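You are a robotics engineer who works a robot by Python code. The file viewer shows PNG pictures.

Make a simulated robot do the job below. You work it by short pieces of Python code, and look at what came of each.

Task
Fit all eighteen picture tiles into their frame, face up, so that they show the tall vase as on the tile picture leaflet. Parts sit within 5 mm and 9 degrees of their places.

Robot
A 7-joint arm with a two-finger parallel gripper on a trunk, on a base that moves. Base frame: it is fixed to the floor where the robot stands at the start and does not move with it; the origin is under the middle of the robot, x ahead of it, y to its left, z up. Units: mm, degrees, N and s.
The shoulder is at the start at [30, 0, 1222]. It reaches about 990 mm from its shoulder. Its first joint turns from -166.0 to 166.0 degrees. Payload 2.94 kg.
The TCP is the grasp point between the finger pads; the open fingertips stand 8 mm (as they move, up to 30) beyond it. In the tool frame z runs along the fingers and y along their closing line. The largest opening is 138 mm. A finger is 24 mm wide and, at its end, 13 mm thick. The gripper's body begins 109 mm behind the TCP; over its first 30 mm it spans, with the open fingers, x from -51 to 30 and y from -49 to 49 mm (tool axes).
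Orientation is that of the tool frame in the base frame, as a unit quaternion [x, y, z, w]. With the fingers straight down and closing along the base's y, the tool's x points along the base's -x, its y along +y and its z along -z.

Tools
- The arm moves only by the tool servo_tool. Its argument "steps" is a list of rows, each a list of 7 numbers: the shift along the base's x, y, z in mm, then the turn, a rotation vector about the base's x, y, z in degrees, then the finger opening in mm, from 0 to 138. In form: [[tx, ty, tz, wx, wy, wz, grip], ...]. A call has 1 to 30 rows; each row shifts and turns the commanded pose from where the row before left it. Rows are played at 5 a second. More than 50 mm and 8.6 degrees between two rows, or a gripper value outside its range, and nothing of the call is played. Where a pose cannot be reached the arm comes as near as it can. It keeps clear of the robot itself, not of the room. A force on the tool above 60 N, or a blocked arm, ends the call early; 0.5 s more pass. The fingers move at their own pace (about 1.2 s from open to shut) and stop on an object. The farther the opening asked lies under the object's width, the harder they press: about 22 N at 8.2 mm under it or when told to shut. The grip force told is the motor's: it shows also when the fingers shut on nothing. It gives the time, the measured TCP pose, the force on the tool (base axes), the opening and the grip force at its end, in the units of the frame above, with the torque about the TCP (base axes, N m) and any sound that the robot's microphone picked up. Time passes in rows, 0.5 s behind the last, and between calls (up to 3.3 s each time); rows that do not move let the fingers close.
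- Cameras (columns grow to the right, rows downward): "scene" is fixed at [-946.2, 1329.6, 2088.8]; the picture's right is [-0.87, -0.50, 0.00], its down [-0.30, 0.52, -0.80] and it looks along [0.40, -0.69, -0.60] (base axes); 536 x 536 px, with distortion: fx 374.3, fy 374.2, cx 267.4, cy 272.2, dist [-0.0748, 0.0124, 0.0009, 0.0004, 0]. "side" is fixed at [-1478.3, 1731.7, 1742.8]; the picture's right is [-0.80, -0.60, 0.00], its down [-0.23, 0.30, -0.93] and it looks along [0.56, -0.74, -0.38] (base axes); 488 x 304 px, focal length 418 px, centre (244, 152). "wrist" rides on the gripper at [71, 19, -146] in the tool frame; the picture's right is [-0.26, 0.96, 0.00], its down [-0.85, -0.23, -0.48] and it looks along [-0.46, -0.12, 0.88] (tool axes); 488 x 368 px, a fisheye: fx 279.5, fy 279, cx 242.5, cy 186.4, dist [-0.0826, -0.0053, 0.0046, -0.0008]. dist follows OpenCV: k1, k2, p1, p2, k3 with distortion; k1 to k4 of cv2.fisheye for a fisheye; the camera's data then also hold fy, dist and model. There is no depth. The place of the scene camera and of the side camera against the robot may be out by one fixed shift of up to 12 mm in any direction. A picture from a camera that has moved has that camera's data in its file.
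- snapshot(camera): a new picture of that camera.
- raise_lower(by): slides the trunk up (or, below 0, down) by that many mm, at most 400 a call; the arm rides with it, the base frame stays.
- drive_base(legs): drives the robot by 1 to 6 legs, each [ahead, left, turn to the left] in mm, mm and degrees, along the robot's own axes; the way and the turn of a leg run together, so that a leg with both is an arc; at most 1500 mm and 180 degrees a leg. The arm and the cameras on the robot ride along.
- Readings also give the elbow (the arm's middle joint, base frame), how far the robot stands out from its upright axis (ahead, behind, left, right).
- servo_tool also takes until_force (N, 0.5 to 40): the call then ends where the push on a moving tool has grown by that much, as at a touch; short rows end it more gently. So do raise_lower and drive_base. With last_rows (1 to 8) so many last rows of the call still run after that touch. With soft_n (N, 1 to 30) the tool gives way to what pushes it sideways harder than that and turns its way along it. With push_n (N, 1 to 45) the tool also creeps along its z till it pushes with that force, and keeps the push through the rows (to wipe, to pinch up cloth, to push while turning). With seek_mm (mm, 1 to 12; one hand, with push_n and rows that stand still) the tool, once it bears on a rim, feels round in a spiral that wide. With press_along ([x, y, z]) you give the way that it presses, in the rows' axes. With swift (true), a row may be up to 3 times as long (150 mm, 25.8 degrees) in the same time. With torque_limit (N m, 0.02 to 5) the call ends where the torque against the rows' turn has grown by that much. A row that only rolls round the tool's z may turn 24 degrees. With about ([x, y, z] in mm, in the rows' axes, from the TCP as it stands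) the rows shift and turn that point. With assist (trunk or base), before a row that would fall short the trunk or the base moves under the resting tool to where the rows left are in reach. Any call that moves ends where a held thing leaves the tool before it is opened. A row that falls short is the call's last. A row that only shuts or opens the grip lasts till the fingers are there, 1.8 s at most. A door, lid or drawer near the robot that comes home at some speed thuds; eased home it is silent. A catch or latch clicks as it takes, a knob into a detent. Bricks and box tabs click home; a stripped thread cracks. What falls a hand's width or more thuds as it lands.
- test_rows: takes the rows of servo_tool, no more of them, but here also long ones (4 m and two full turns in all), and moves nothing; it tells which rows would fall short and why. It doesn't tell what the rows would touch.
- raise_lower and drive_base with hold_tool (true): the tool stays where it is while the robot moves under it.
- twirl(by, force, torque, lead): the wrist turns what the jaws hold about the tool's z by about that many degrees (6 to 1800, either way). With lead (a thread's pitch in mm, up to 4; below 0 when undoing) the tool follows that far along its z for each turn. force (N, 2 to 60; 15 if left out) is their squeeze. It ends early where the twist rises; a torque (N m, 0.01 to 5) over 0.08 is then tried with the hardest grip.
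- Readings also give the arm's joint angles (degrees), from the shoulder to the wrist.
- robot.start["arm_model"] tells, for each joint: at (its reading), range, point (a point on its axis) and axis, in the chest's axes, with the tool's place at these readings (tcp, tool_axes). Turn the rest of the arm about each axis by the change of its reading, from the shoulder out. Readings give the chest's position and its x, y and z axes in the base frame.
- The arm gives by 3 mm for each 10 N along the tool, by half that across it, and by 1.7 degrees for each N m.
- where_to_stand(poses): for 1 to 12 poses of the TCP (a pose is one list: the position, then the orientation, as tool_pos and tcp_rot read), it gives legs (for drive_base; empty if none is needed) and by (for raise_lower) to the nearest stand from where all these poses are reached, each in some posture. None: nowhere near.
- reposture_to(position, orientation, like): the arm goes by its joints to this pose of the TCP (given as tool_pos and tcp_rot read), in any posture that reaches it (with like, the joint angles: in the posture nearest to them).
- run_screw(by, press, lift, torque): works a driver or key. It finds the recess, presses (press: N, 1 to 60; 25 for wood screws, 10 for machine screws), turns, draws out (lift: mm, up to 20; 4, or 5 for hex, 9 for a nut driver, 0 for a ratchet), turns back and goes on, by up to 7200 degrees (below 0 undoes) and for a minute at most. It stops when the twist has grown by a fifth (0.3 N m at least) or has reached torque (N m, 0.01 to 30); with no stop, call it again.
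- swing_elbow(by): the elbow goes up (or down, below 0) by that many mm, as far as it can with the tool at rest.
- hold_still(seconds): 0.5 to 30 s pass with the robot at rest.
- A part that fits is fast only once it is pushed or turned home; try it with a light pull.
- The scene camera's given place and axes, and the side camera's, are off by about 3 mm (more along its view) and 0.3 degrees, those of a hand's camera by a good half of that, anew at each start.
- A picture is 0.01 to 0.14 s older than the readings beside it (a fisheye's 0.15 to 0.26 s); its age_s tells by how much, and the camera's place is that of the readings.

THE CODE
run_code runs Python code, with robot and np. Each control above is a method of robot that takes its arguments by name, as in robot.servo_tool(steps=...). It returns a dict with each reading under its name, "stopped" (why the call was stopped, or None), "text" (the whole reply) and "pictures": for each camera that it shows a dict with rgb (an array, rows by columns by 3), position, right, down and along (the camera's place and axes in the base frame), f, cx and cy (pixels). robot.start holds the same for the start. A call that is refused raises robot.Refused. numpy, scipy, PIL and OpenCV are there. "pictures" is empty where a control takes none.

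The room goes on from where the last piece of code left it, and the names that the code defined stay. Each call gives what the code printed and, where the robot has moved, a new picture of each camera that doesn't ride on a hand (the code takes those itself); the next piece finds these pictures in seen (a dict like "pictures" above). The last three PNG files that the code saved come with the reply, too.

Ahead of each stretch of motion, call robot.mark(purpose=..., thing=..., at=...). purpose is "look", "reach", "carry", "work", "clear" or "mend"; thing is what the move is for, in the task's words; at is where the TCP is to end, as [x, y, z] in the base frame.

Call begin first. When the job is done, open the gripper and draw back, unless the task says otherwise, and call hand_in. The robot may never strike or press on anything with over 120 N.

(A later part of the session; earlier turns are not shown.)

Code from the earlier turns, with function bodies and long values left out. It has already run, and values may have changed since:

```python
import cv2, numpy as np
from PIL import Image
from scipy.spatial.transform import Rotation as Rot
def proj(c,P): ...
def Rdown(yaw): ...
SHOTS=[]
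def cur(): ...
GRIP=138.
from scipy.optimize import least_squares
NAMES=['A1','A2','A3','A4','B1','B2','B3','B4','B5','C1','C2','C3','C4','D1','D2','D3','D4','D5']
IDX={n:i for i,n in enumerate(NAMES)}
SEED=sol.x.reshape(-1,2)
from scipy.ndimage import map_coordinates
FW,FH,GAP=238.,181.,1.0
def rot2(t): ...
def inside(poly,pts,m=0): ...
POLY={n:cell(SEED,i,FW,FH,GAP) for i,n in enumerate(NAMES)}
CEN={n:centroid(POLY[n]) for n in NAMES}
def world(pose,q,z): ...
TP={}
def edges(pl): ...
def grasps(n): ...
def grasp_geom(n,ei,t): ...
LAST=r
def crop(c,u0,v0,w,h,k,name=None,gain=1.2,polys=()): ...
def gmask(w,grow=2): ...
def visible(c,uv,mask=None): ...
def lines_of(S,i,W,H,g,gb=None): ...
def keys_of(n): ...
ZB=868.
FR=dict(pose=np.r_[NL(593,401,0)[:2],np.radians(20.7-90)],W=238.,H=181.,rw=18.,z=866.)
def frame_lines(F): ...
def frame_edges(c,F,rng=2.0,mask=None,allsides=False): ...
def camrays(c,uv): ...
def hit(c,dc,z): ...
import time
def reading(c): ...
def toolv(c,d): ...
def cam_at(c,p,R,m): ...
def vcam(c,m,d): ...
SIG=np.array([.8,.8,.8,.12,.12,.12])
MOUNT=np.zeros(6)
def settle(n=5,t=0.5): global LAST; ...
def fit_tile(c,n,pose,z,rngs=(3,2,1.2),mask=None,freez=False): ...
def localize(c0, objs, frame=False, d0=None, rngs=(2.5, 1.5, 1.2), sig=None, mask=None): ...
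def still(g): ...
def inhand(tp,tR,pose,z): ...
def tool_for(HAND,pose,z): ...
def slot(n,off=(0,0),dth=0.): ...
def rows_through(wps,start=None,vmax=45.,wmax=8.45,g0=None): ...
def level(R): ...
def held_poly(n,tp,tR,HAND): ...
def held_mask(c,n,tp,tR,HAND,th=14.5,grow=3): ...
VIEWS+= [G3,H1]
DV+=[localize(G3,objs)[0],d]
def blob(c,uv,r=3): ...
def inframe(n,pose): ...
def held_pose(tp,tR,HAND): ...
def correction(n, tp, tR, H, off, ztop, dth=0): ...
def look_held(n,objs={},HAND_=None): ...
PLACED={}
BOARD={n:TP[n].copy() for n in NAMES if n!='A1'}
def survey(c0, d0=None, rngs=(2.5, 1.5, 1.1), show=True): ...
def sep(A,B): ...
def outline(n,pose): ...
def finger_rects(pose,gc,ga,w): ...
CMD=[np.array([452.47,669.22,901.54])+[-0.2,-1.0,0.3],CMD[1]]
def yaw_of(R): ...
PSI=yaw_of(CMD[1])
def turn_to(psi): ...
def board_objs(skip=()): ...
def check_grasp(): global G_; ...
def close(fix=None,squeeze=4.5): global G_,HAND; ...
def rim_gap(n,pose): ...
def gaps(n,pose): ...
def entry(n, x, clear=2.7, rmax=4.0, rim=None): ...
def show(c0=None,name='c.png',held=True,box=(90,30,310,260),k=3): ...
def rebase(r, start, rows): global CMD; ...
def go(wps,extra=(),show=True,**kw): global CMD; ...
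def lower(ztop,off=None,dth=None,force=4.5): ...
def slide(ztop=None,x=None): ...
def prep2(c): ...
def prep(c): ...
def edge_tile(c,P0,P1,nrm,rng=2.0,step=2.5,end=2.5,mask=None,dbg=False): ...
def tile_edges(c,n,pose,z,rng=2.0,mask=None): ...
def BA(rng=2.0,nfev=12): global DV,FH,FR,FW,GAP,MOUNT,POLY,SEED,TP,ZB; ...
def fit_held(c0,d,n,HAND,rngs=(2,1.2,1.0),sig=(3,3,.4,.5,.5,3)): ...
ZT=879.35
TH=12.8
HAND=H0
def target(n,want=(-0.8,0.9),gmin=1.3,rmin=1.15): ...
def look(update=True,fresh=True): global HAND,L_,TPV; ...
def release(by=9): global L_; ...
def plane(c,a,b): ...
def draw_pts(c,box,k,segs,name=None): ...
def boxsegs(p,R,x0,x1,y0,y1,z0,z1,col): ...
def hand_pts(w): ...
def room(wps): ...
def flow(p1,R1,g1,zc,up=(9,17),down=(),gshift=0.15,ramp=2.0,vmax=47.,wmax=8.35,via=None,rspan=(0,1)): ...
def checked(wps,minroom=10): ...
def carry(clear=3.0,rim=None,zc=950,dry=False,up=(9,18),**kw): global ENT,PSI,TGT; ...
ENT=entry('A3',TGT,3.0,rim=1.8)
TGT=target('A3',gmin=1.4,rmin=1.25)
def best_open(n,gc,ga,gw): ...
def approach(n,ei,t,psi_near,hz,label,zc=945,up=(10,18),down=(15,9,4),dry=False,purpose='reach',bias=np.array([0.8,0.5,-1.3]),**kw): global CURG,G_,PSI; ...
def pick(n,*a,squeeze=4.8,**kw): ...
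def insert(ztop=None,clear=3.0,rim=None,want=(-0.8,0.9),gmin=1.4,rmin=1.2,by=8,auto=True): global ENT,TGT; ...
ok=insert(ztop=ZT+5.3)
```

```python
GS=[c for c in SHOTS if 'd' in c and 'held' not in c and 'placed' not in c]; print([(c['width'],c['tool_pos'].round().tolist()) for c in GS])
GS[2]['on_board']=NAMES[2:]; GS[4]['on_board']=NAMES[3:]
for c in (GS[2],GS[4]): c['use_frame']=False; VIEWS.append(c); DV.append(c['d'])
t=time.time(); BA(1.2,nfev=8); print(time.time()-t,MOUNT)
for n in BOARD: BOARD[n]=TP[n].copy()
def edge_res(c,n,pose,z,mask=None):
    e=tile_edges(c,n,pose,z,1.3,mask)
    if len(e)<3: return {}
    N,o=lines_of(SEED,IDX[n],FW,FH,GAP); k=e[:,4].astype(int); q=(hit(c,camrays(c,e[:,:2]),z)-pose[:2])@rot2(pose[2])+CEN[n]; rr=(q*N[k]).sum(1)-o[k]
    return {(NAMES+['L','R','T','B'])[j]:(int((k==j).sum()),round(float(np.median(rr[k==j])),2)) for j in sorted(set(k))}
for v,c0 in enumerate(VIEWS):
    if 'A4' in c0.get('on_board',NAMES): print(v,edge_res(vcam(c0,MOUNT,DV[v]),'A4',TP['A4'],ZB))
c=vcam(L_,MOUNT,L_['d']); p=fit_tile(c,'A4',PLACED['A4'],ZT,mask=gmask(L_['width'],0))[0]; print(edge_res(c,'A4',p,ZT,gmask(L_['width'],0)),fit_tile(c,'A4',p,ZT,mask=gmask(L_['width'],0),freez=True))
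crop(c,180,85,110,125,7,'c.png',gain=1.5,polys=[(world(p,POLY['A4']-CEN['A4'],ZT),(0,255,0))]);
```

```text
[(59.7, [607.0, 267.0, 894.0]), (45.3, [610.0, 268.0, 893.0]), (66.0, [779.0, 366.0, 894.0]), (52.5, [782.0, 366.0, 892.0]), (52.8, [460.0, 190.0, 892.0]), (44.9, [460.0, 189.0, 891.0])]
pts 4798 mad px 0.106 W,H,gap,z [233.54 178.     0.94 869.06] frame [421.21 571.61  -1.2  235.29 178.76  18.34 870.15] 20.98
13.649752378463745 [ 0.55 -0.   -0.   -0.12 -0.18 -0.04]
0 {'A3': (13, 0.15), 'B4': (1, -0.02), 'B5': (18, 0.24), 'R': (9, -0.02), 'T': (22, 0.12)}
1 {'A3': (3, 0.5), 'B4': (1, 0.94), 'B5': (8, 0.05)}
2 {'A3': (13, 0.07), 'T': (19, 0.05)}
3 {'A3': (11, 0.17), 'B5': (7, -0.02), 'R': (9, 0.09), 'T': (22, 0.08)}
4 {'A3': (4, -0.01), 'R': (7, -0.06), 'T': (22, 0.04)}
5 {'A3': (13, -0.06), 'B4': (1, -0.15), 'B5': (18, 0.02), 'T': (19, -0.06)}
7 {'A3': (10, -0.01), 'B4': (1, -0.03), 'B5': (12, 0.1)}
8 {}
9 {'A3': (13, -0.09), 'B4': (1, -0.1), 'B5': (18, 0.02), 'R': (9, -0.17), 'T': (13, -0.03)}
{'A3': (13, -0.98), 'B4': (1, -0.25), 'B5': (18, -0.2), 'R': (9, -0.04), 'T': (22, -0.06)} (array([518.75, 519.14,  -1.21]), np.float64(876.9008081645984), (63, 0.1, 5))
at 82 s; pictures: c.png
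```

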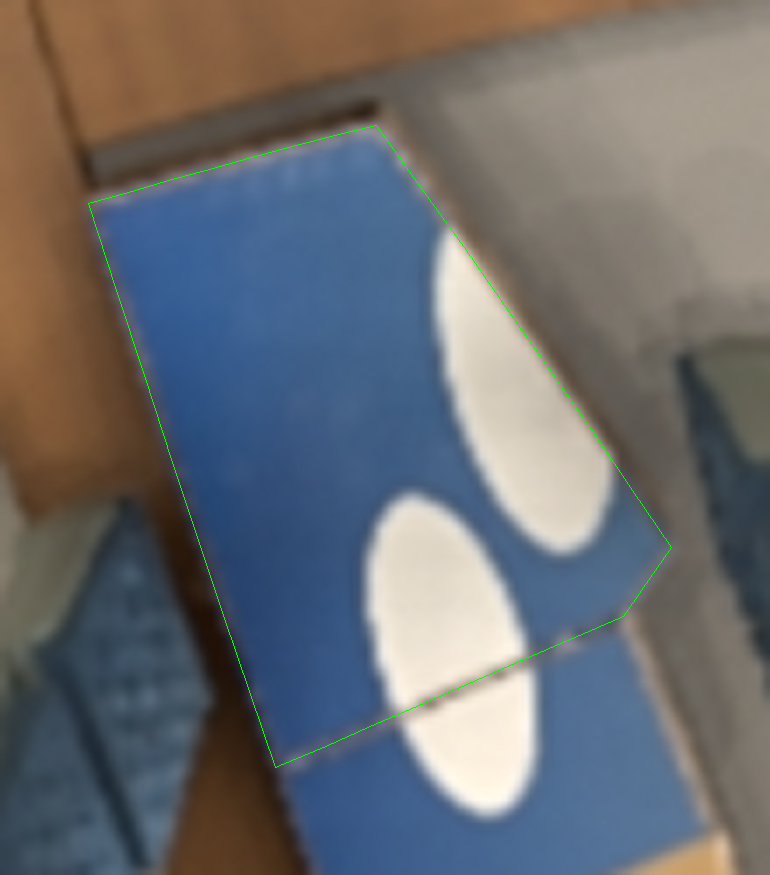

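```python
SKIP={}
def tile_edges(c,n,pose,z,rng=2.0,mask=None):
    P=world(pose,POLY[n]-CEN[n],z); ks=keys_of(n); t,nr,L=edges(P[:,:2]); out=[]
    closed=[IDX[m] for m in PLACED] if abs(z-ZT)<4 else []
    for i in range(len(P)):
        if ks[i] in closed: continue
        uv,res,gm=edge_tile(c,P[i],P[(i+1)%len(P)],np.r_[nr[i],0],rng,mask=mask)
        if len(uv): out.append(np.c_[uv,res,gm,np.full(len(uv),ks[i])])
    return np.concatenate(out) if out else np.zeros((0,5))
def seam_pts(c,a,b,pa,pb,mask=None):
    # middle of the closed joint between two seated tiles (a dip in colour or in brightness)
    ks=list(keys_of(a))
    if IDX[b] not in ks: return np.zeros((0,3))
    i=ks.index(IDX[b]); P=world(pa,POLY[a]-CEN[a],ZT); P0,P1=P[i],P[(i+1)%len(P)]; t,nr,L=edges(P[:,:2]); n3=np.r_[nr[i],0]
    if L[i]<12: return np.zeros((0,3))
    g=np.clip((outline(b,pb)@nr[i]).min()-P0[:2]@nr[i],0.8,4); B=np.linspace(P0,P1,int(L[i]/4)+2)[1:-1]+n3*g/2; tt=np.r_[t[i],0]
    if ((B-c['position'])@c['along']).min()<20: return np.zeros((0,3))
    u0=proj(c,B); ut=proj(c,B+tt)-u0; un=proj(c,B+n3)-u0; pxmm=np.abs(ut[:,0]*un[:,1]-ut[:,1]*un[:,0])/np.linalg.norm(ut,axis=1)
    ok=visible(c,u0,mask)&(pxmm>0.5); out=[]; ss=np.arange(-6,6.01,.125)
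    for j in np.where(ok)[0]:
        uv=(u0[j]+un[j]*(ss/pxmm[j])[None,:,None]+ut[j]*np.linspace(-2,2,5)[:,None,None]).reshape(-1,2)
        pr=np.stack([map_coordinates(sp,[uv[:,1],uv[:,0]],order=3,prefilter=False,mode='nearest') for sp in c['sp2']],1).reshape(5,len(ss),3).mean(0)
        A,Bc=pr[ss<-4].mean(0),pr[ss>4].mean(0); base=(A+Bc)/2
        if np.linalg.norm(A-Bc)>0.22*np.linalg.norm(base): continue
        lin=A+(Bc-A)*np.clip((ss[:,None]+4)/8,0,1); ch=np.linalg.norm(base[1:])
        f=(lin-pr)[:,1:]@(base[1:]/ch) if ch>18 else (lin-pr)[:,0]*0.5
        k=np.argmax(f*np.exp(-.5*(ss/3)**2))
        if f[k]<4 or abs(ss[k])>3: continue
        w=np.maximum(f-0.4*f[k],0)*(np.abs(ss-ss[k])<3); s0=(w*ss).sum()/w.sum(); out.append([*(u0[j]+un[j]*s0/pxmm[j]),1/pxmm[j]])
    return np.array(out).reshape(-1,3)
def survey(c0,d0=None,reach=110,prior=(.6,.6,.012)):
    d=np.zeros(6) if d0 is None else d0
    d,info=localize(c0,{n:(p,ZT) for n,p in PLACED.items()},frame=True,d0=d,rngs=(3,2))
    names=list(PLACED); P0=np.array([PLACED[n] for n in names]); P=P0.copy(); NF,oF=frame_lines(FR)
    LN={n:lines_of(SEED,IDX[n],FW,FH,GAP) for n in names}
    c=vcam(c0,MOUNT,d); far=np.linalg.norm(P0[:,:2]-c['position'][:2],axis=1)
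    wt=1+np.maximum(far-reach,0)/12
    for rng in (1.5,1.1):
        c=vcam(c0,MOUNT,d); obs=[]; sm=[]
        for i,n in enumerate(names):
            e=tile_edges(c,n,P[i],ZT,rng)
            if len(e)>3: k=e[:,4].astype(int); obs.append((i,LN[n][0][k],LN[n][1][k],camrays(c,e[:,:2]),e[:,2]*wt[i]))
            for j in range(i):
                if np.linalg.norm(P[i,:2]-P[j,:2])<80:
                    e=seam_pts(c,n,names[j],P[i],P[j])
                    if len(e)>1: sm.append((i,j,camrays(c,e[:,:2]),e[:,2]*max(wt[i],wt[j])))
        e=frame_edges(c,FR,rng); k=e[:,4].astype(int); fo=(NF[k],oF[k],camrays(c,e[:,:2]),e[:,2])
        def res(x):
            cc=vcam(c0,MOUNT,x[:6]); Q=x[6:].reshape(-1,3); loc=lambda H,i:(H-Q[i,:2])@rot2(Q[i,2])+CEN[names[i]]
            r=[((loc(hit(cc,dc,ZT),i)*N).sum(1)-o)/mm/0.3 for i,N,o,dc,mm in obs]
            for i,j,dc,mm in sm:
                H=hit(cc,dc,ZT); a,b=names[i],names[j]
                r.append(((loc(H,i)@LN[a][0][IDX[b]]-LN[a][1][IDX[b]])-(loc(H,j)@LN[b][0][IDX[a]]-LN[b][1][IDX[a]]))/2/mm/0.4)
            r.append(((((hit(cc,fo[2],FR['z'])-FR['pose'][:2])@rot2(FR['pose'][2]))*fo[0]).sum(1)-fo[1])/fo[3]/0.25)
            r=np.concatenate(r)
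            return np.r_[np.sign(r)*np.sqrt(np.log1p(r*r))*0.7,x[:6]/SIG,((Q-P0)/np.array(prior)).ravel()]
        s=least_squares(res,np.r_[d,P.ravel()],x_scale=np.r_[np.ones(6),np.tile([1,1,.03],len(names))],max_nfev=15); d=s.x[:6]; P=s.x[6:].reshape(-1,3)
    return d,{n:P[i].copy() for i,n in enumerate(names)}
PLACED['A1']=slot('A1',(-0.8,0.6),1.1); PLACED['A2']=slot('A2',(-0.7,0.45),0.3)
d,P=survey(L_); PLACED.update(P); print({m:inframe(m,p).round(1).tolist() for m,p in PLACED.items()}, {m:{k:round(float(g),1) for k,g in gaps(m,p).items()} for m,p in PLACED.items()})
def release(by=8):
    global L_
    n=CURG['n']; hp,hz=held_pose(*TPV,HAND)
    robot.mark(purpose='clear',thing=CURG['label'],at=[float(v) for v in CMD[0]])
    r=go([],extra=[still(CURG['gw']+by)],show=False)
    c0=settle(5); c0['mask']=gmask(c0['width'],0); c0['on_board']=[]
    old=dict(PLACED); PLACED[n]=hp; d,P=survey(c0); c=vcam(c0,MOUNT,d); PLACED.update(P); p=PLACED[n]
    pf,zf,inf=fit_tile(c,n,p,ZT,rngs=(2,1.2),freez=True)
    c0['d']=d; L_=c0; c0['placed']={m:q.copy() for m,q in PLACED.items()}
    mv={m:inframe(m,P[m])-inframe(m,old[m]) for m in old}
    print(n,'let go from',inframe(n,hp),'drop %.1f'%(hz-ZT),'-> in frame',inframe(n,p),'free z %.1f'%zf,inf,'gaps',{m:round(float(g),1) for m,g in gaps(n,p).items() if g<8},'rim',[float(g) for g in rim_gap(n,p).round(1) if g<12],'neighbours moved',{m:v.round(1).tolist() for m,v in mv.items() if np.abs(v).max()>0.35},'F',LAST['mean force'])
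def insert(ztop=None,clear=3.0,rim=None,want=(-0.8,0.9),gmin=1.5,rmin=1.2,by=8,auto=True):
    global TGT,ENT
    n=CURG['n']; ztop=911.7-HAND[0][2] if ztop is None else ztop
    TGT=target(n,want,gmin,rmin); ENT=entry(n,TGT,clear,rim=rim); print('target',TGT,'entry',ENT,'top',round(ztop,1))
    r=lower(ztop)
    if held_pose(*TPV,HAND)[1]>ZT+TH-2.5: print('NOT IN BETWEEN'); return False
    for k in range(3):
        TGT=target(n,want,gmin,rmin); hp,hz=held_pose(*TPV,HAND); e=inframe(n,hp)-TGT
        g=np.array([v for v in gaps(n,hp).values()]); gt=np.array([v for v in gaps(n,slot(n,TGT[:2],TGT[2])).values()]); near=gt<4
        good=np.linalg.norm(e[:2])<1.3 and abs(e[2])<0.8 and (g-gt)[near].max()<0.65 and (rim_gap(n,hp).min()>0.45 or hz<ZT+3) and hz<ztop+1.6
        if good or k==2: break
        dz=ztop-hz; slide(hz+dz if (dz<-1.0 or dz>0.8) else hz)
    if good and auto: release(by); return True
    print('NOT LET GO',e); return False
if pick('B1',0,-9,40,22.5,'sky tile (second row, left)'):
    if carry(rim=2.2): show()
```

```text
{'A1': [-0.8, 0.6, 1.1], 'A2': [-0.7, 0.4, 0.3], 'A3': [-1.2, 0.5, 0.1], 'A4': [-2.1, 0.3, -0.2]} {'A1': {'A2': 1.8}, 'A2': {'A1': 1.8, 'A3': 1.4}, 'A3': {'A2': 1.4, 'A4': 0.8}, 'A4': {'A3': 0.8}}
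B1 grasp [694.72 202.31 891.56] yaw 39.9 w 49.9 open 62.9 shift 0.0 finger room 6.5
   rows 16 room to leaflet, shelves, wall [ 23. 229. 167.] every row is in reach
   t 85.3 J [18.3, 53.0, 10.7, 88.4, -12.8, 39.5, -22.7] off [-0.72  1.79  0.04] F [1.3, -0.4, -0.3] w 63.2 chest z 1220.3
   loc [-0.14 -0.64  0.58 -0.05 -0.04 -0.01] (332, 0.14) error in tool axes [-0.86  1.43  0.48] tool-cmd [-1.06  1.15  0.82] [ 0.38 -0.22 -0.12] tile [ 0.05 -0.11  0.  ] 869.0 (59, 0.23, 4) F [0.08, -0.48, 0.2]
B1 closed: w 49.6 (model 49.9) force 10.3 F [0.23, 0.23, 0.09] tile moved [-0.82  0.79] 0.6 z 867.6 (48, 0.18, 4) in hand [-7.83  0.18 22.16]
B1 target [-0.67  0.76  0.01] entry [ 0.46 -1.19] hover [396.42 662.36 919.31] yaw 34.3
   rows 18 room to leaflet, shelves, wall [ 31.  60. 167.] every row is in reach
   t 91.4 J [-40.4, 54.3, 8.9, 79.0, -9.9, 47.1, 36.8] off [ 2.28 -0.66  0.49] F [0.0, -0.6, -1.0] w 49.6 chest z 1220.5
   hand change [-0.44  0.26 -0.08] (86, 4, 0.25) loose z,tilt [-2.6 -1.4  4.3] neighbours moved {} 
   in frame [2.24 1.11 0.12] top z 897.66 tool z 919.79 gaps {'A1': 0.5} rim [4.0] 
   tool-cmd [ 2.54 -1.41  0.48] [ 0.28 -0.09  0.03] loc [ 0.16 -0.55 -0.41] F [0.43, 0.1, -0.58] w 49.6
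at 92 s; pictures: scene, side, c.png
```

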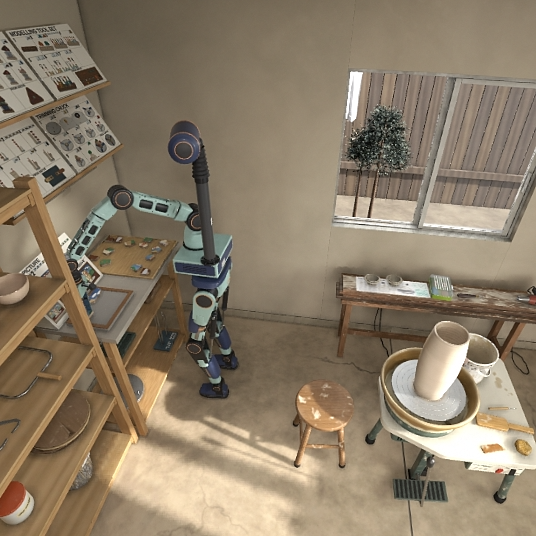

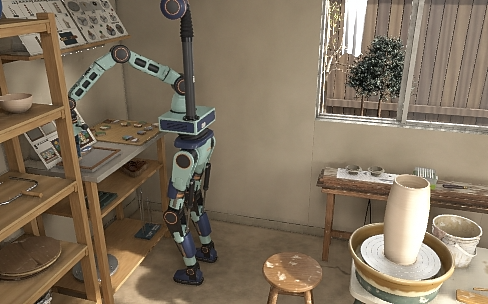

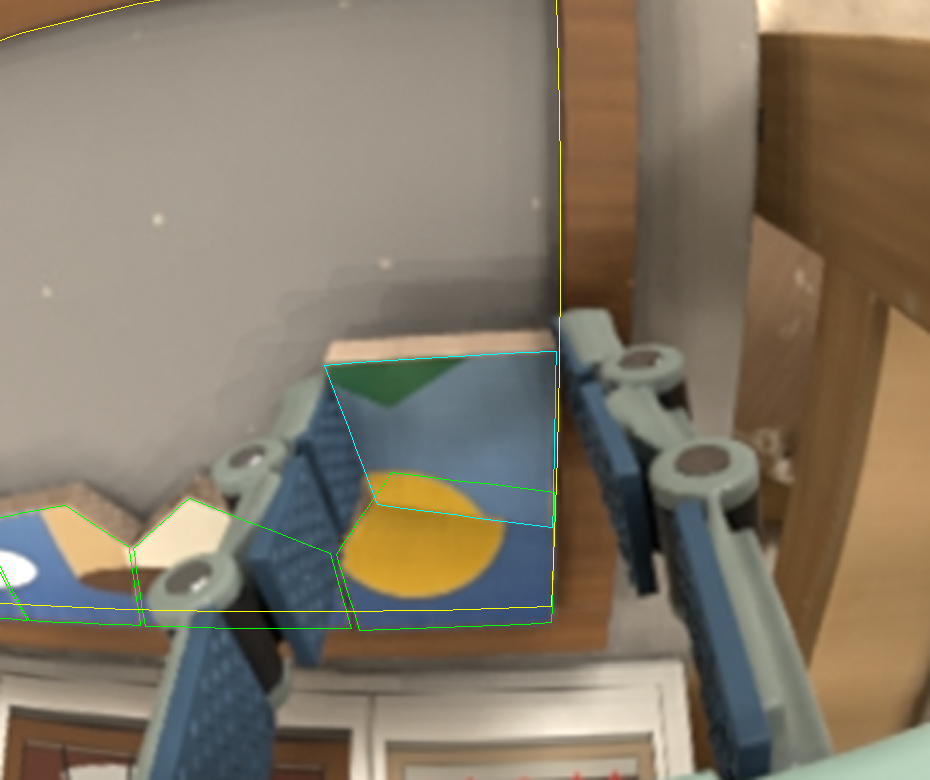

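```python
def slip(cA,cB,n,H):
    # how far the print has moved in the hand between two pictures (mm at the tile; x, y, z, tilts, turn)
    pl=POLY[n]-CEN[n]; xs,ys=np.meshgrid(np.arange(-40,40,.7),np.arange(-40,40,.7)); q=np.c_[xs.ravel(),ys.ravel()]; q=q[inside(pl,q,3.0)]
    ca=cam_at(cA,np.zeros(3),Rot.identity(),MOUNT)
    def feat(c):
        f=np.log(c['rgb'].astype(np.float64)+12); f=cv2.GaussianBlur(f,(0,0),0.9)-cv2.GaussianBlur(f,(0,0),2.0); return f
    fa,fb=feat(cA),feat(cB); q3=np.c_[q,np.zeros(len(q))]
    uv=proj(ca,H[0]+H[1].apply(q3)); sm=lambda f,uv:np.stack([map_coordinates(f[...,k],[uv[:,1],uv[:,0]],order=1) for k in range(3)],1)
    a=sm(fa,uv); w=np.abs(a).sum(1)>0.03
    if w.sum()<30: return None
    a=a[w]; q3=q3[w]
    def res(x):
        b=sm(fb,proj(ca,H[0]+x[:3]+(Rot.from_rotvec(x[3:],degrees=True)*H[1]).apply(q3))); k=(a*b).sum()/(a*a).sum()
        return np.r_[(b-k*a).ravel()/0.03,x/np.array([1,1,1,2,2,2])]
    s=least_squares(res,np.zeros(6)+1e-4,diff_step=None); return s.x
print('slip',slip(G_,L_,'B1',HAND))
ESLOW=np.array([-0.5,-0.5])
def lower(ztop,off=None,dth=None,force=4.5):
    global ESLOW
    n=CURG['n']; off=ENT if off is None else off
    p1,R1=correction(n,*TPV,HAND,off,ztop,TGT[2] if dth is None else dth); p0=CMD[0]
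    e=(TPV[0]-CMD[0])[:2]; p1[:2]+=0.6*(e-ESLOW)
    robot.mark(purpose='carry',thing=CURG['label'],at=[float(x) for x in p1])
    r=go([(np.r_[p1[:2],p0[2]-2],R1,GRIP),(p1,R1,GRIP,3.0)],until_force=force); look()
    if not r['stopped']: ESLOW=0.6*ESLOW+0.4*(TPV[0]-CMD[0])[:2]
    return r
sheet=Image.new('RGB',(1100,450)); sheet.paste(crop(G_,185,125,110,90,5,gain=1.4),(0,0)); sheet.paste(crop(L_,185,125,110,90,5,gain=1.4),(550,0)); sheet.save('c.png')
```

```text
slip [-0.15 -0.16  0.71  1.69  0.74  0.58]
at 92 s; pictures: c.png
```

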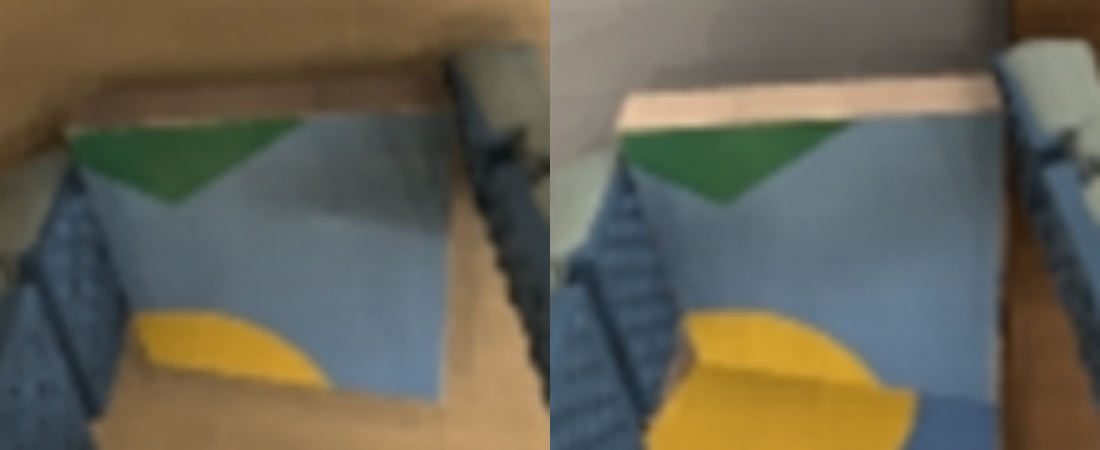

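```python
def look(update=True,fresh=True):
    global L_,HAND,TPV
    n=CURG['n']
    if fresh:
        c0=settle(5); tp,tR=reading(c0)
        c0['mask']=gmask(c0['width'],1)|held_mask(vcam(c0,MOUNT,np.zeros(6)),n,tp,tR,HAND,th=13.5); c0['on_board']=[]
    else: c0=L_
    d,P=survey(c0); c0['d']=d; c0['held']=n; L_=c0
    mv={m:inframe(m,P[m])-inframe(m,PLACED[m]) for m in P}
    if update: PLACED.update(P)
    H_,x,info2=fit_held(c0,d,n,HAND,rngs=(2.5,1.5,1.0),sig=(2,2,.05,.05,.05,2))
    k=0.5 if CURG.get('looks',0)==0 else 0.15; CURG['looks']=CURG.get('looks',0)+1
    if np.abs(x).max()>1.2: k=1; print('   TILE SHIFTED IN THE HAND?',fit_held(c0,d,n,HAND,rngs=(3,2,1.2),sig=(5,5,5,5,5,5))[1])
    HAND=(HAND[0]+k*x[:3],Rot.from_rotvec(k*x[3:],degrees=True)*HAND[1])
    tp,tR=toolv(c0,d); TPV=(tp,tR); hp,hz=held_pose(tp,tR,HAND)
    c0['placed']={m:p.copy() for m,p in PLACED.items()}
    print('   in frame',inframe(n,hp),'top %.1f tool z %.1f'%(hz,tp[2]),'gaps',{m:round(float(g),1) for m,g in gaps(n,hp).items() if g<8},'rim',[float(g) for g in rim_gap(n,hp).round(1) if g<12],'| hand',x[[0,1,5]].round(1),info2,'moved',{m:v.round(1).tolist() for m,v in mv.items() if np.abs(v).max()>0.4},'err',(tp-CMD[0]).round(1),'loc',d[:3].round(1),'F',LAST['mean force'])
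HAND=(HAND[0]+[0.22,-0.13,0],HAND[1])
ok=insert(ztop=ZT+2.0,clear=3.3,rim=2.6); show(held=not ok)
```

```text
target [-0.61  0.56  0.03] entry [ 0.89 -2.04] top 881.4
   t 93.5 J [-40.8, 55.8, 8.6, 79.0, -10.0, 45.6, 37.1] off [ 0.47 -2.29  1.29] F [0.6, 0.3, -1.1] w 49.6 chest z 1220.5
   in frame [ 1.41 -1.49  0.16] top 881.6 tool z 903.7 gaps {'A1': 3.1} rim [3.2] | hand [-0.1  0.1  0. ] (86, 4, 0.27) moved {} err [ 1.4 -1.2  0.7] loc [ 0.9  1.1 -0.7] F [-0.08, -0.27, -0.45]
   t 94.7 J [-40.8, 56.2, 8.5, 78.0, -9.9, 46.1, 37.4] off [ 1.   -0.78  1.49] F [0.0, -0.1, -0.5] w 49.6 chest z 1220.5
   in frame [-0.48  0.71 -0.37] top 881.5 tool z 903.6 gaps {'A1': 1.0} rim [1.2] | hand [-0.1  0.   0.2] (85, 4, 0.17) moved {} err [ 1.6 -1.2  0.6] loc [ 0.9 -0.1 -0.7] F [-0.09, 0.14, -0.24]
B1 let go from [-0.48  0.71 -0.37] drop 2.1 -> in frame [-0.51  0.65 -0.22] free z 879.9 (46, 0.14, 3) gaps {'A1': 1.1} rim [1.2] neighbours moved {} F [-0.03, 0.17, -0.28]
at 96 s; pictures: scene, side, c.png
```

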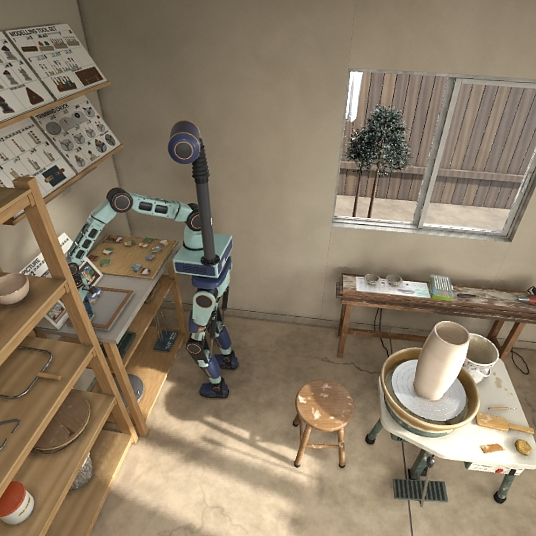

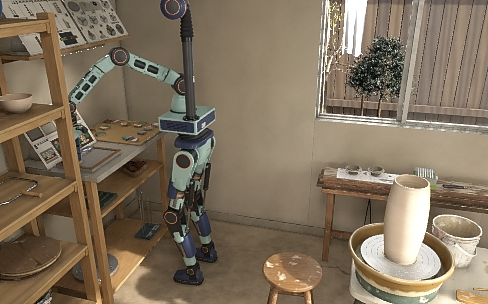

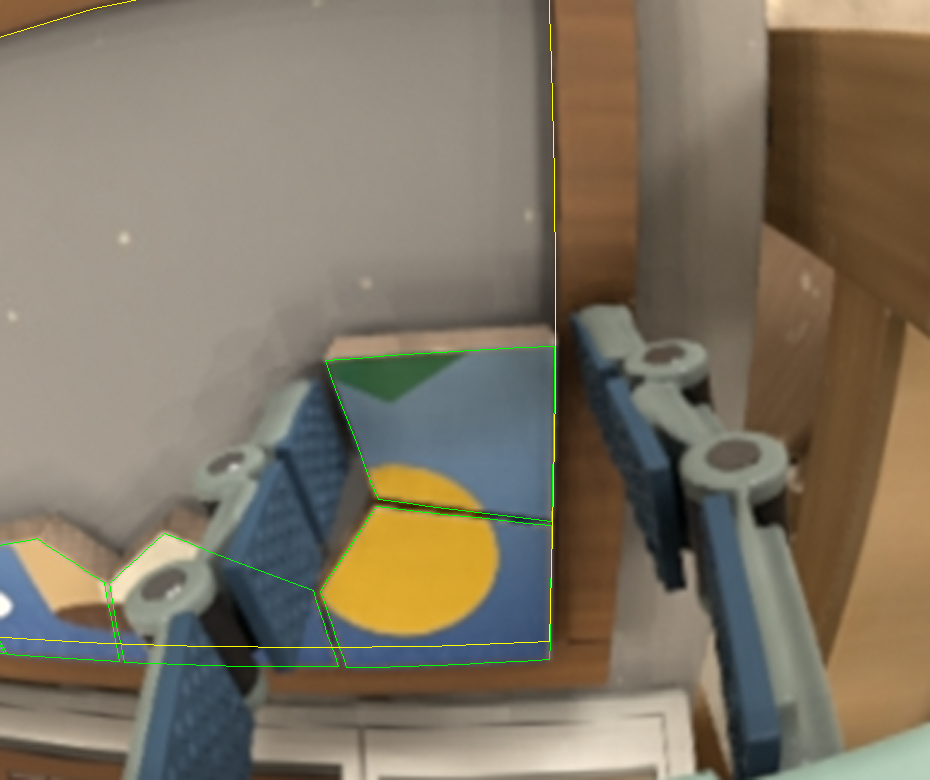

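```python
if pick('B2',2,1.5,29,24.3,'sun-and-stripes tile (second row, second)'):
    if carry(clear=3.3): show()
```

```text
B2 grasp [537.92  58.77 893.36] yaw 29.5 w 61.5 open 72.5 shift 0.0 finger room 5.2
   rows 21 room to leaflet, shelves, wall [ 84.  57. 298.] every row is in reach
   t 100.9 J [35.3, 38.2, 7.7, 122.7, -13.7, 19.7, -26.8] off [-0.82 -0.27 -0.96] F [0.5, 0.3, -0.9] w 72.0 chest z 1220.0
   loc [ 0.11  0.44  1.11  0.01 -0.01 -0.  ] (280, 0.11) error in tool axes [-0.2   0.77  0.85] tool-cmd [-1.01  0.27  0.45] [ 0.14 -0.16 -0.09] tile [0.1  0.03 0.  ] 868.8 (61, 0.15, 5) F [-0.08, -0.11, 0.4]
B2 closed: w 61.8 (model 61.5) force 10.6 F [0.12, -0.29, 0.05] tile moved [-0.11  0.12] 0.4 z 868.8 (61, 0.13, 5) in hand [-1.23  4.65 23.57]
B2 target [-0.76  0.88  0.  ] entry [ 1.81 -2.18] hover [426.45 618.47 920.72] yaw -14.6
   rows 19 room to leaflet, shelves, wall [ 75.  90. 277.] every row is in reach
   t 106.5 J [-42.6, 50.7, -2.0, 85.8, 2.2, 43.4, 73.2] off [ 1.95 -1.67 -0.22] F [0.5, 0.1, -0.2] w 61.8 chest z 1220.9
   in frame [ 4.63 -0.82  0.07] top 897.5 tool z 921.0 gaps {'A1': 6.9, 'A2': 0.4, 'B1': 6.6} rim [] | hand [-0.1  0.1  0.1] (103, 5, 0.17) moved {} err [ 2.2 -2.3  0.3] loc [ 0.1 -0.4  0.1] F [0.06, -0.26, -0.9]
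at 107 s; pictures: scene, side, c.png
```

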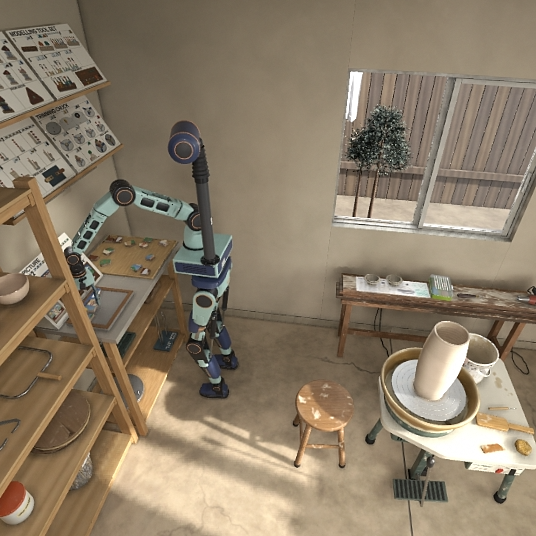

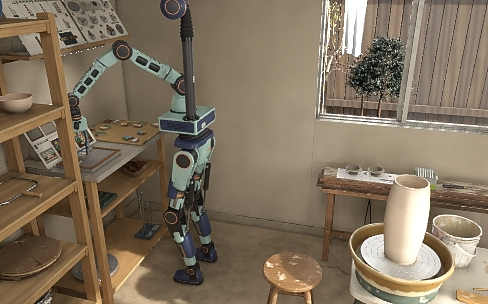

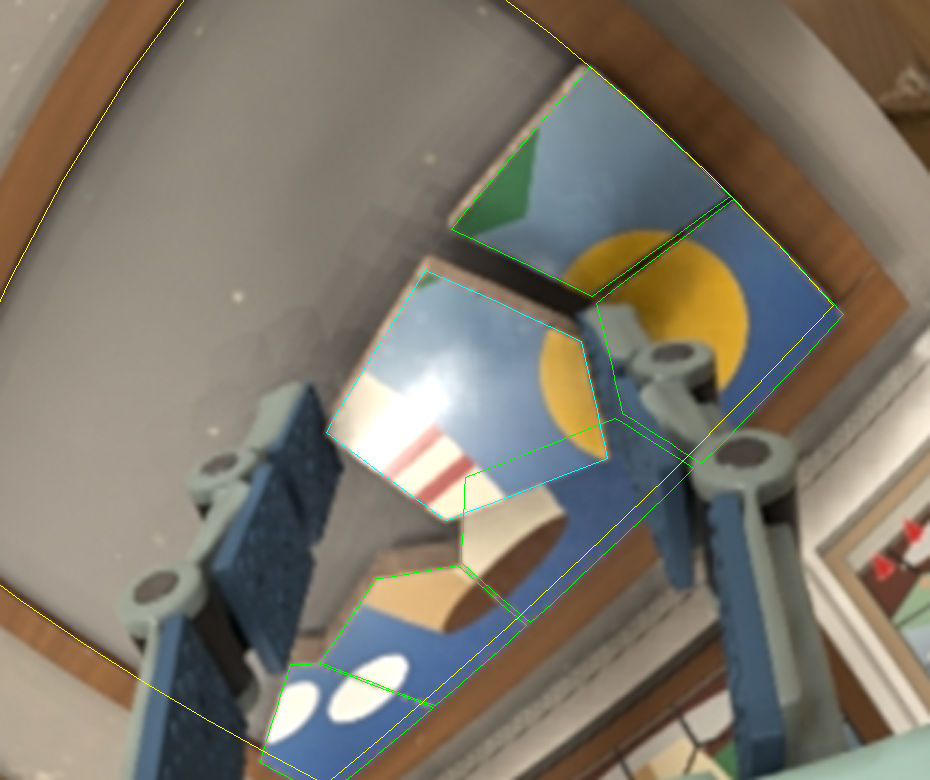

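```python
def lower(ztop,off=None,dth=None,force=4.5):
    global ESLOW
    n=CURG['n']; off=ENT if off is None else off
    p1,R1=correction(n,*TPV,HAND,off,ztop,TGT[2] if dth is None else dth); p0=CMD[0]
    e=(TPV[0]-CMD[0])[:2]; p1[:2]+=0.45*(e-ESLOW)
    robot.mark(purpose='carry',thing=CURG['label'],at=[float(x) for x in p1])
    r=go([(np.r_[p1[:2],p0[2]-2],R1,GRIP),(p1,R1,GRIP,3.0)],until_force=force,show=False); look()
    if not r['stopped']: ESLOW=0.6*ESLOW+0.4*(TPV[0]-CMD[0])[:2]
    return r
def slide(ztop=None,x=None):
    n=CURG['n']; x=TGT if x is None else x; hz=held_pose(*TPV,HAND)[1]
    p1,R1=correction(n,*TPV,HAND,x[:2],hz if ztop is None else ztop,x[2])
    robot.mark(purpose='carry',thing=CURG['label'],at=[float(v) for v in p1])
    r=go([(p1,R1,GRIP,1.8)],show=False); look(); return r
ok=insert(clear=3.3); show(held=not ok)
```

```text
target [-0.86  0.64  0.04] entry [ 1.71 -2.42] top 888.1
   in frame [ 2.27 -3.06  0.07] top 888.2 tool z 911.7 gaps {'A1': 6.2, 'A2': 3.4, 'B1': 3.9} rim [] | hand [ 0.   0.1 -0. ] (102, 5, 0.21) moved {} err [ 0.9 -2.4  0.3] loc [0.4 0.3 0.4] F [-0.19, 0.18, -0.58]
   in frame [-0.7  -0.69  0.1 ] top 888.6 tool z 912.2 gaps {'A1': 2.4, 'A2': 2.6, 'B1': 1.5} rim [] | hand [-0.   0.1 -0.2] (101, 5, 0.19) moved {} err [-0.3 -3.1  0.8] loc [ 1.2 -0.9  0.3] F [0.42, -0.16, -0.93]
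   in frame [-1.02  0.83  0.1 ] top 888.3 tool z 911.9 gaps {'A1': 1.3, 'A2': 1.3, 'B1': 1.7} rim [] | hand [-0.   0.1  0. ] (102, 5, 0.18) moved {} err [-0.1 -2.9  0.5] loc [ 0.1 -0.8  0.1] F [-0.07, -0.23, -0.93]
B2 let go from [-1.02  0.83  0.1 ] drop 9.0 -> in frame [-0.13  1.09 -0.52] free z 881.3 (27, 0.14, 2) gaps {'A1': 1.8, 'A2': 0.5, 'B1': 2.6} rim [] neighbours moved {} F [-0.02, 0.04, 0.07]
at 112 s; pictures: scene, side, c.png
```

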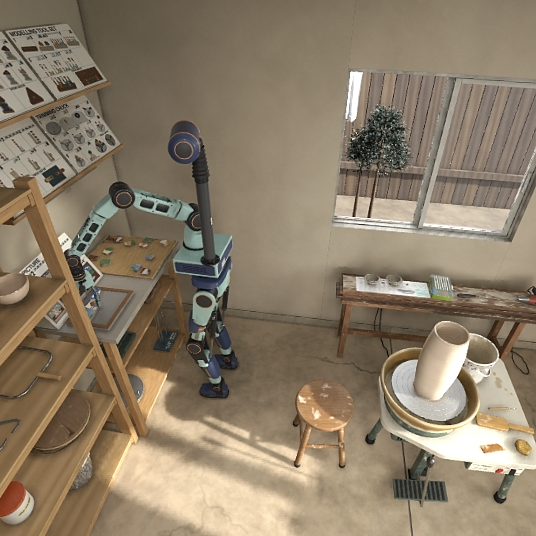

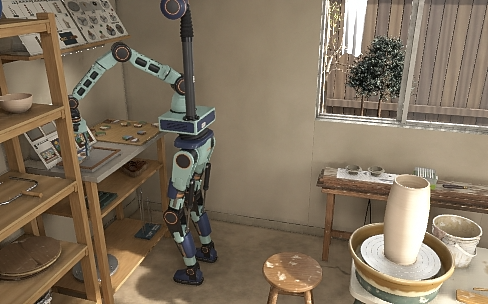

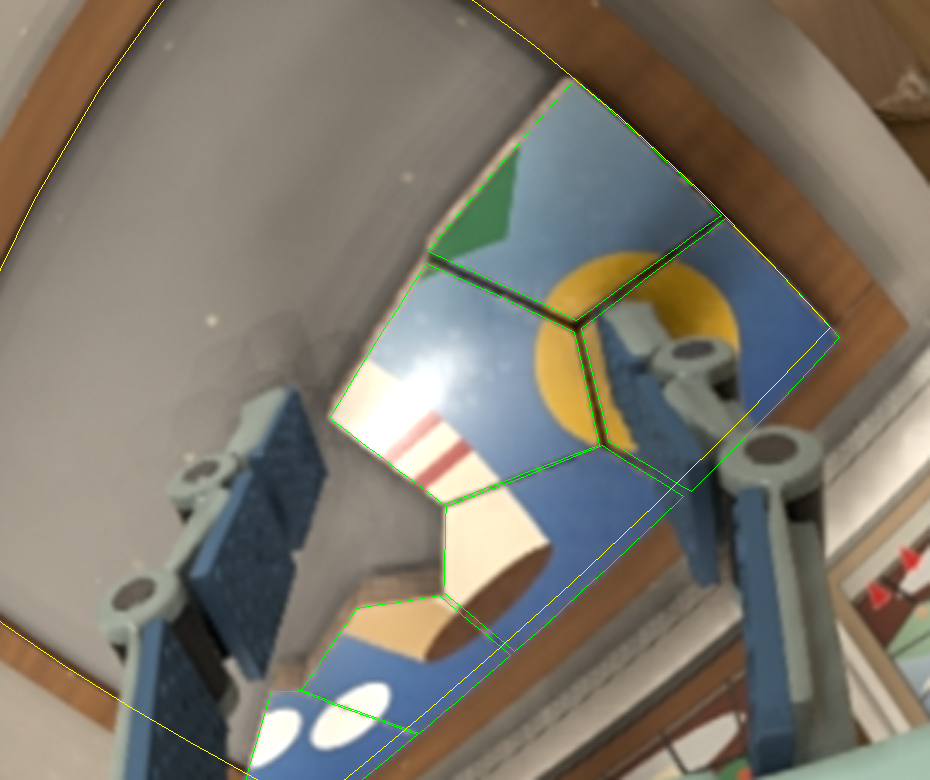

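```python
if pick('B3',2,-5,-42,24.5,'striped vase tile (second row, middle)'):
    if carry(clear=3.3): show()
```

```text
B3 grasp [644.15  57.08 893.56] yaw -42.2 w 53.3 open 64.3 shift 0.0 finger room 5.3
   rows 21 room to leaflet, shelves, wall [ 71.  84. 260.] every row is in reach
   t 116.7 J [22.5, 46.9, -5.5, 100.8, 7.5, 32.7, 28.3] off [-1.65 -0.48  1.04] F [-0.6, 0.4, -0.4] w 63.9 chest z 1220.2
   loc [-0.21 -0.66  0.23 -0.02 -0.02 -0.03] (336, 0.16) error in tool axes [ 0.57 -1.11  0.13] tool-cmd [-1.97 -0.94  1.17] [ 0.03 -0.06  0.04] tile [ 0.17 -0.34 -0.  ] 868.0 (53, 0.08, 6) F [0.16, -0.18, 0.2]
B3 closed: w 53.2 (model 53.3) force 9.9 F [-0.08, 0.36, 0.91] tile moved [-1.12 -0.78] -0.6 z 868.0 (52, 0.16, 6) in hand [ 4.77  1.65 24.54]
B3 target [-0.61  0.69 -0.01] entry [ 0.75 -3.07] hover [446.38 572.86 921.69] yaw -31.1
   rows 19 room to leaflet, shelves, wall [ 73. 128. 260.] every row is in reach
   t 122.8 J [-40.8, 47.2, -4.7, 92.8, 5.2, 40.0, 83.6] off [-1.08  0.54  1.61] F [-0.3, 0.2, -0.2] w 53.2 chest z 1220.9
   in frame [ 0.3  -3.52  0.21] top 898.7 tool z 923.3 gaps {'A2': 5.2, 'A3': 4.0, 'B2': 2.1} rim [] | hand [ 0.1 -0.  -0.4] (92, 6, 0.17) moved {'B2': [0.1, -0.1, -0.4]} err [-0.6  0.2  1.6] loc [ 0.4 -0.3  0.1] F [0.0, 0.39, -0.82]
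at 123 s; pictures: scene, side, c.png
```

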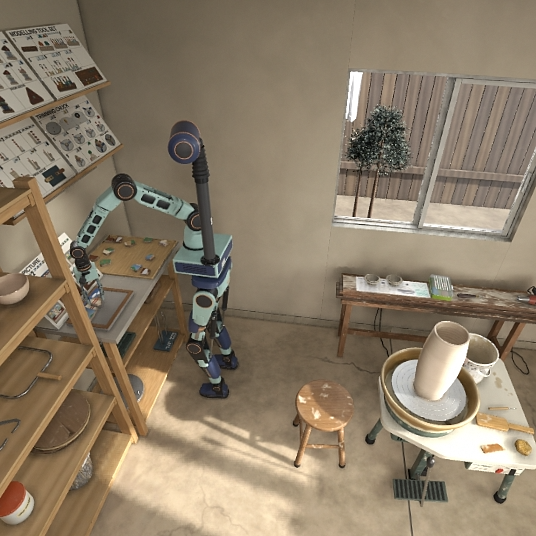

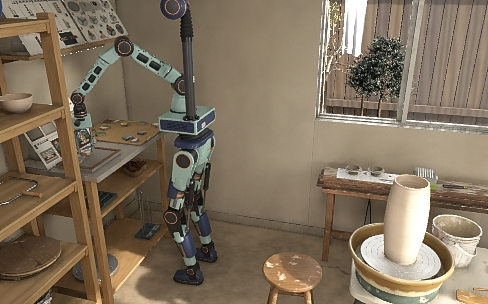

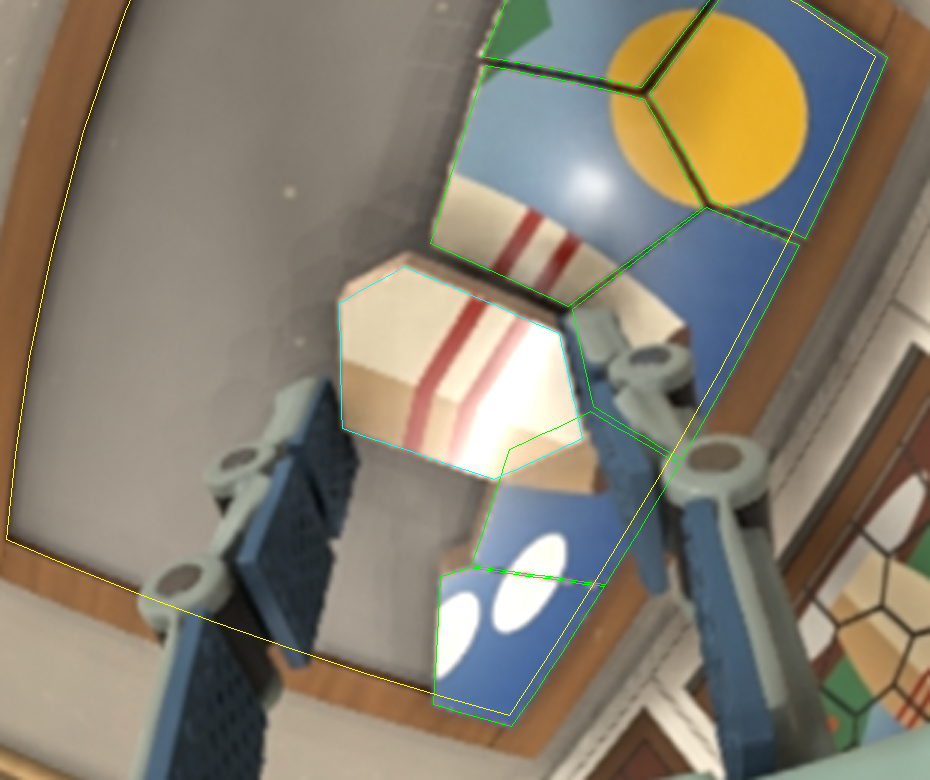

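```python
ESLOW=np.array([-0.1,-0.7])
def entry(n,x,clear=2.7,rmax=5.0,rim=None):
    best=None
    for r in np.arange(0,rmax+.01,.25):
        for a in np.radians(np.arange(0,360,10)):
            o=x[:2]+r*np.array([np.cos(a),np.sin(a)]); p=slot(n,o,x[2]); g=min(gaps(n,p).values())
            if rim is not None: g=min(g,rim_gap(n,p).min()+(clear-rim))
            sc_=min(g,clear)-0.02*r
            if best is None or sc_>best[0]: best=(sc_,o)
    return best[1]
ok=insert(clear=3.2); show(held=not ok)
```

```text
target [-0.26  0.23 -0.04] entry [ 1.36 -4.23] top 887.2
   in frame [ 2.58 -3.96  0.29] top 887.5 tool z 912.0 gaps {'A2': 6.8, 'A3': 2.9, 'B2': 4.3} rim [] | hand [-0.  -0.  -0.5] (92, 6, 0.21) moved {} err [ 0.3 -1.3  1.9] loc [-0.7 -0.1  0.3] F [0.16, -0.24, -0.53]
   in frame [-0.62 -0.56 -0.18] top 886.0 tool z 910.5 gaps {'A2': 2.2, 'A3': 2.4, 'B2': 1.2} rim [] | hand [-0.   0.  -0.2] (92, 6, 0.21) moved {} err [-0.5 -1.1  0.4] loc [ 1.  -0.3 -0.2] F [-0.55, -0.22, 0.53]
   in frame [-0.71  0.53 -0.17] top 886.7 tool z 911.2 gaps {'A2': 1.3, 'A3': 1.6, 'B2': 1.0} rim [] | hand [ 0.  -0.  -0.1] (92, 6, 0.19) moved {} err [-0.5 -0.6 -0.1] loc [ 0.3 -0.3  0.7] F [-0.02, 0.45, -0.21]
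B3 let go from [-0.71  0.53 -0.17] drop 7.4 -> in frame [-1.09  0.91  0.06] free z 877.3 (26, 0.09, 3) gaps {'A2': 0.7, 'A3': 1.5, 'B2': 0.6} rim [] neighbours moved {} F [-0.3, -0.03, -0.52]
at 128 s; pictures: scene, side, c.png
```

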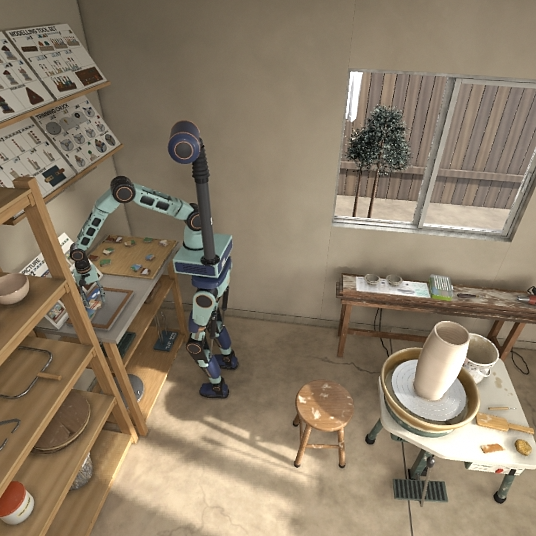

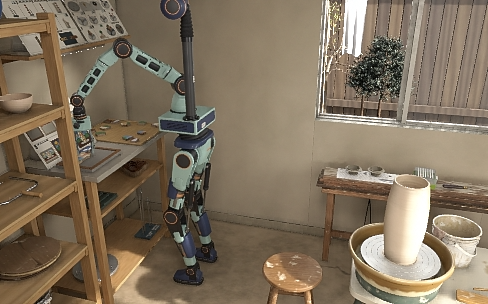

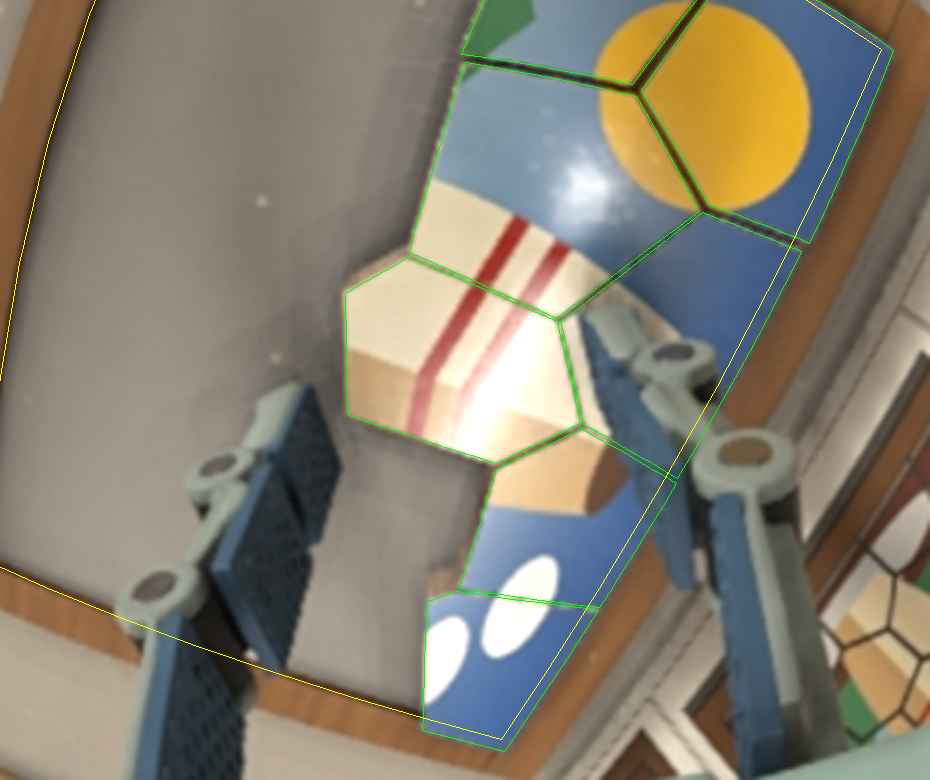

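```python
def slide(ztop=None,x=None):
    n=CURG['n']; x=TGT if x is None else x; hz=held_pose(*TPV,HAND)[1]
    p1,R1=correction(n,*TPV,HAND,x[:2],hz if ztop is None else ztop,x[2])
    p1[2]+=0.6*max(0,(TPV[0]-CMD[0])[2]-0.5); v=(p1-CMD[0])[:2]; p1[:2]+=0.35*v/max(np.linalg.norm(v),1.5)
    robot.mark(purpose='carry',thing=CURG['label'],at=[float(v) for v in p1])
    r=go([(p1,R1,GRIP,1.8)],show=False); look(); return r
if pick('B4',2,-3,14,24.5,'vase-and-sky tile (second row, fourth)'):
    if carry(clear=3.2): show()
```

```text
B4 grasp [518.05 137.37 893.56] yaw 14.0 w 48.2 open 61.3 shift 0.0 finger room 6.5
   rows 17 room to leaflet, shelves, wall [ 69. 126. 269.] every row is in reach
   t 132.1 J [21.5, 36.4, 4.8, 127.2, -10.0, 16.8, -2.9] off [-0.25 -1.87  1.34] F [0.7, 0.0, 0.5] w 61.6 chest z 1220.9
   loc [-0.35 -0.19 -0.66 -0.04  0.    0.02] (226, 0.08) error in tool axes [ 0.06 -1.49  0.22] tool-cmd [-0.49 -1.96  1.08] [ 0.01  0.02 -0.24] tile [-0.13 -0.02  0.  ] 869.1 (49, 0.09, 6) F [-0.2, -0.83, 0.24]
B4 closed: w 47.4 (model 48.2) force 8.2 F [0.05, -0.31, -0.14] tile moved [-0.07 -1.53] -0.6 z 868.4 (40, 0.17, 6) in hand [ 3.26  3.4  24.38]
B4 target [-1.31  0.39 -0.01] entry [ 0.4  -4.31] hover [456.5  531.   921.53] yaw -60.2
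   rows 15 room to leaflet, shelves, wall [ 78. 165. 289.] every row is in reach
   t 137.5 J [-42.7, 44.9, -12.4, 99.3, 14.6, 37.5, 101.1] off [ 1.8  -2.    0.77] F [0.9, 0.8, 0.0] w 47.4 chest z 1220.8
   in frame [ 3.51 -3.07  0.52] top 898.5 tool z 922.9 gaps {'A3': 5.6, 'A4': 0.4, 'B3': 5.9} rim [] | hand [ 0.   0.2 -0.6] (67, 6, 0.13) moved {'B2': [0.1, -0.1, 0.5]} err [ 2.2 -2.6  1.4] loc [ 0.5 -0.5  0.2] F [0.11, -0.13, -0.23]
at 138 s; pictures: scene, side, c.png
```

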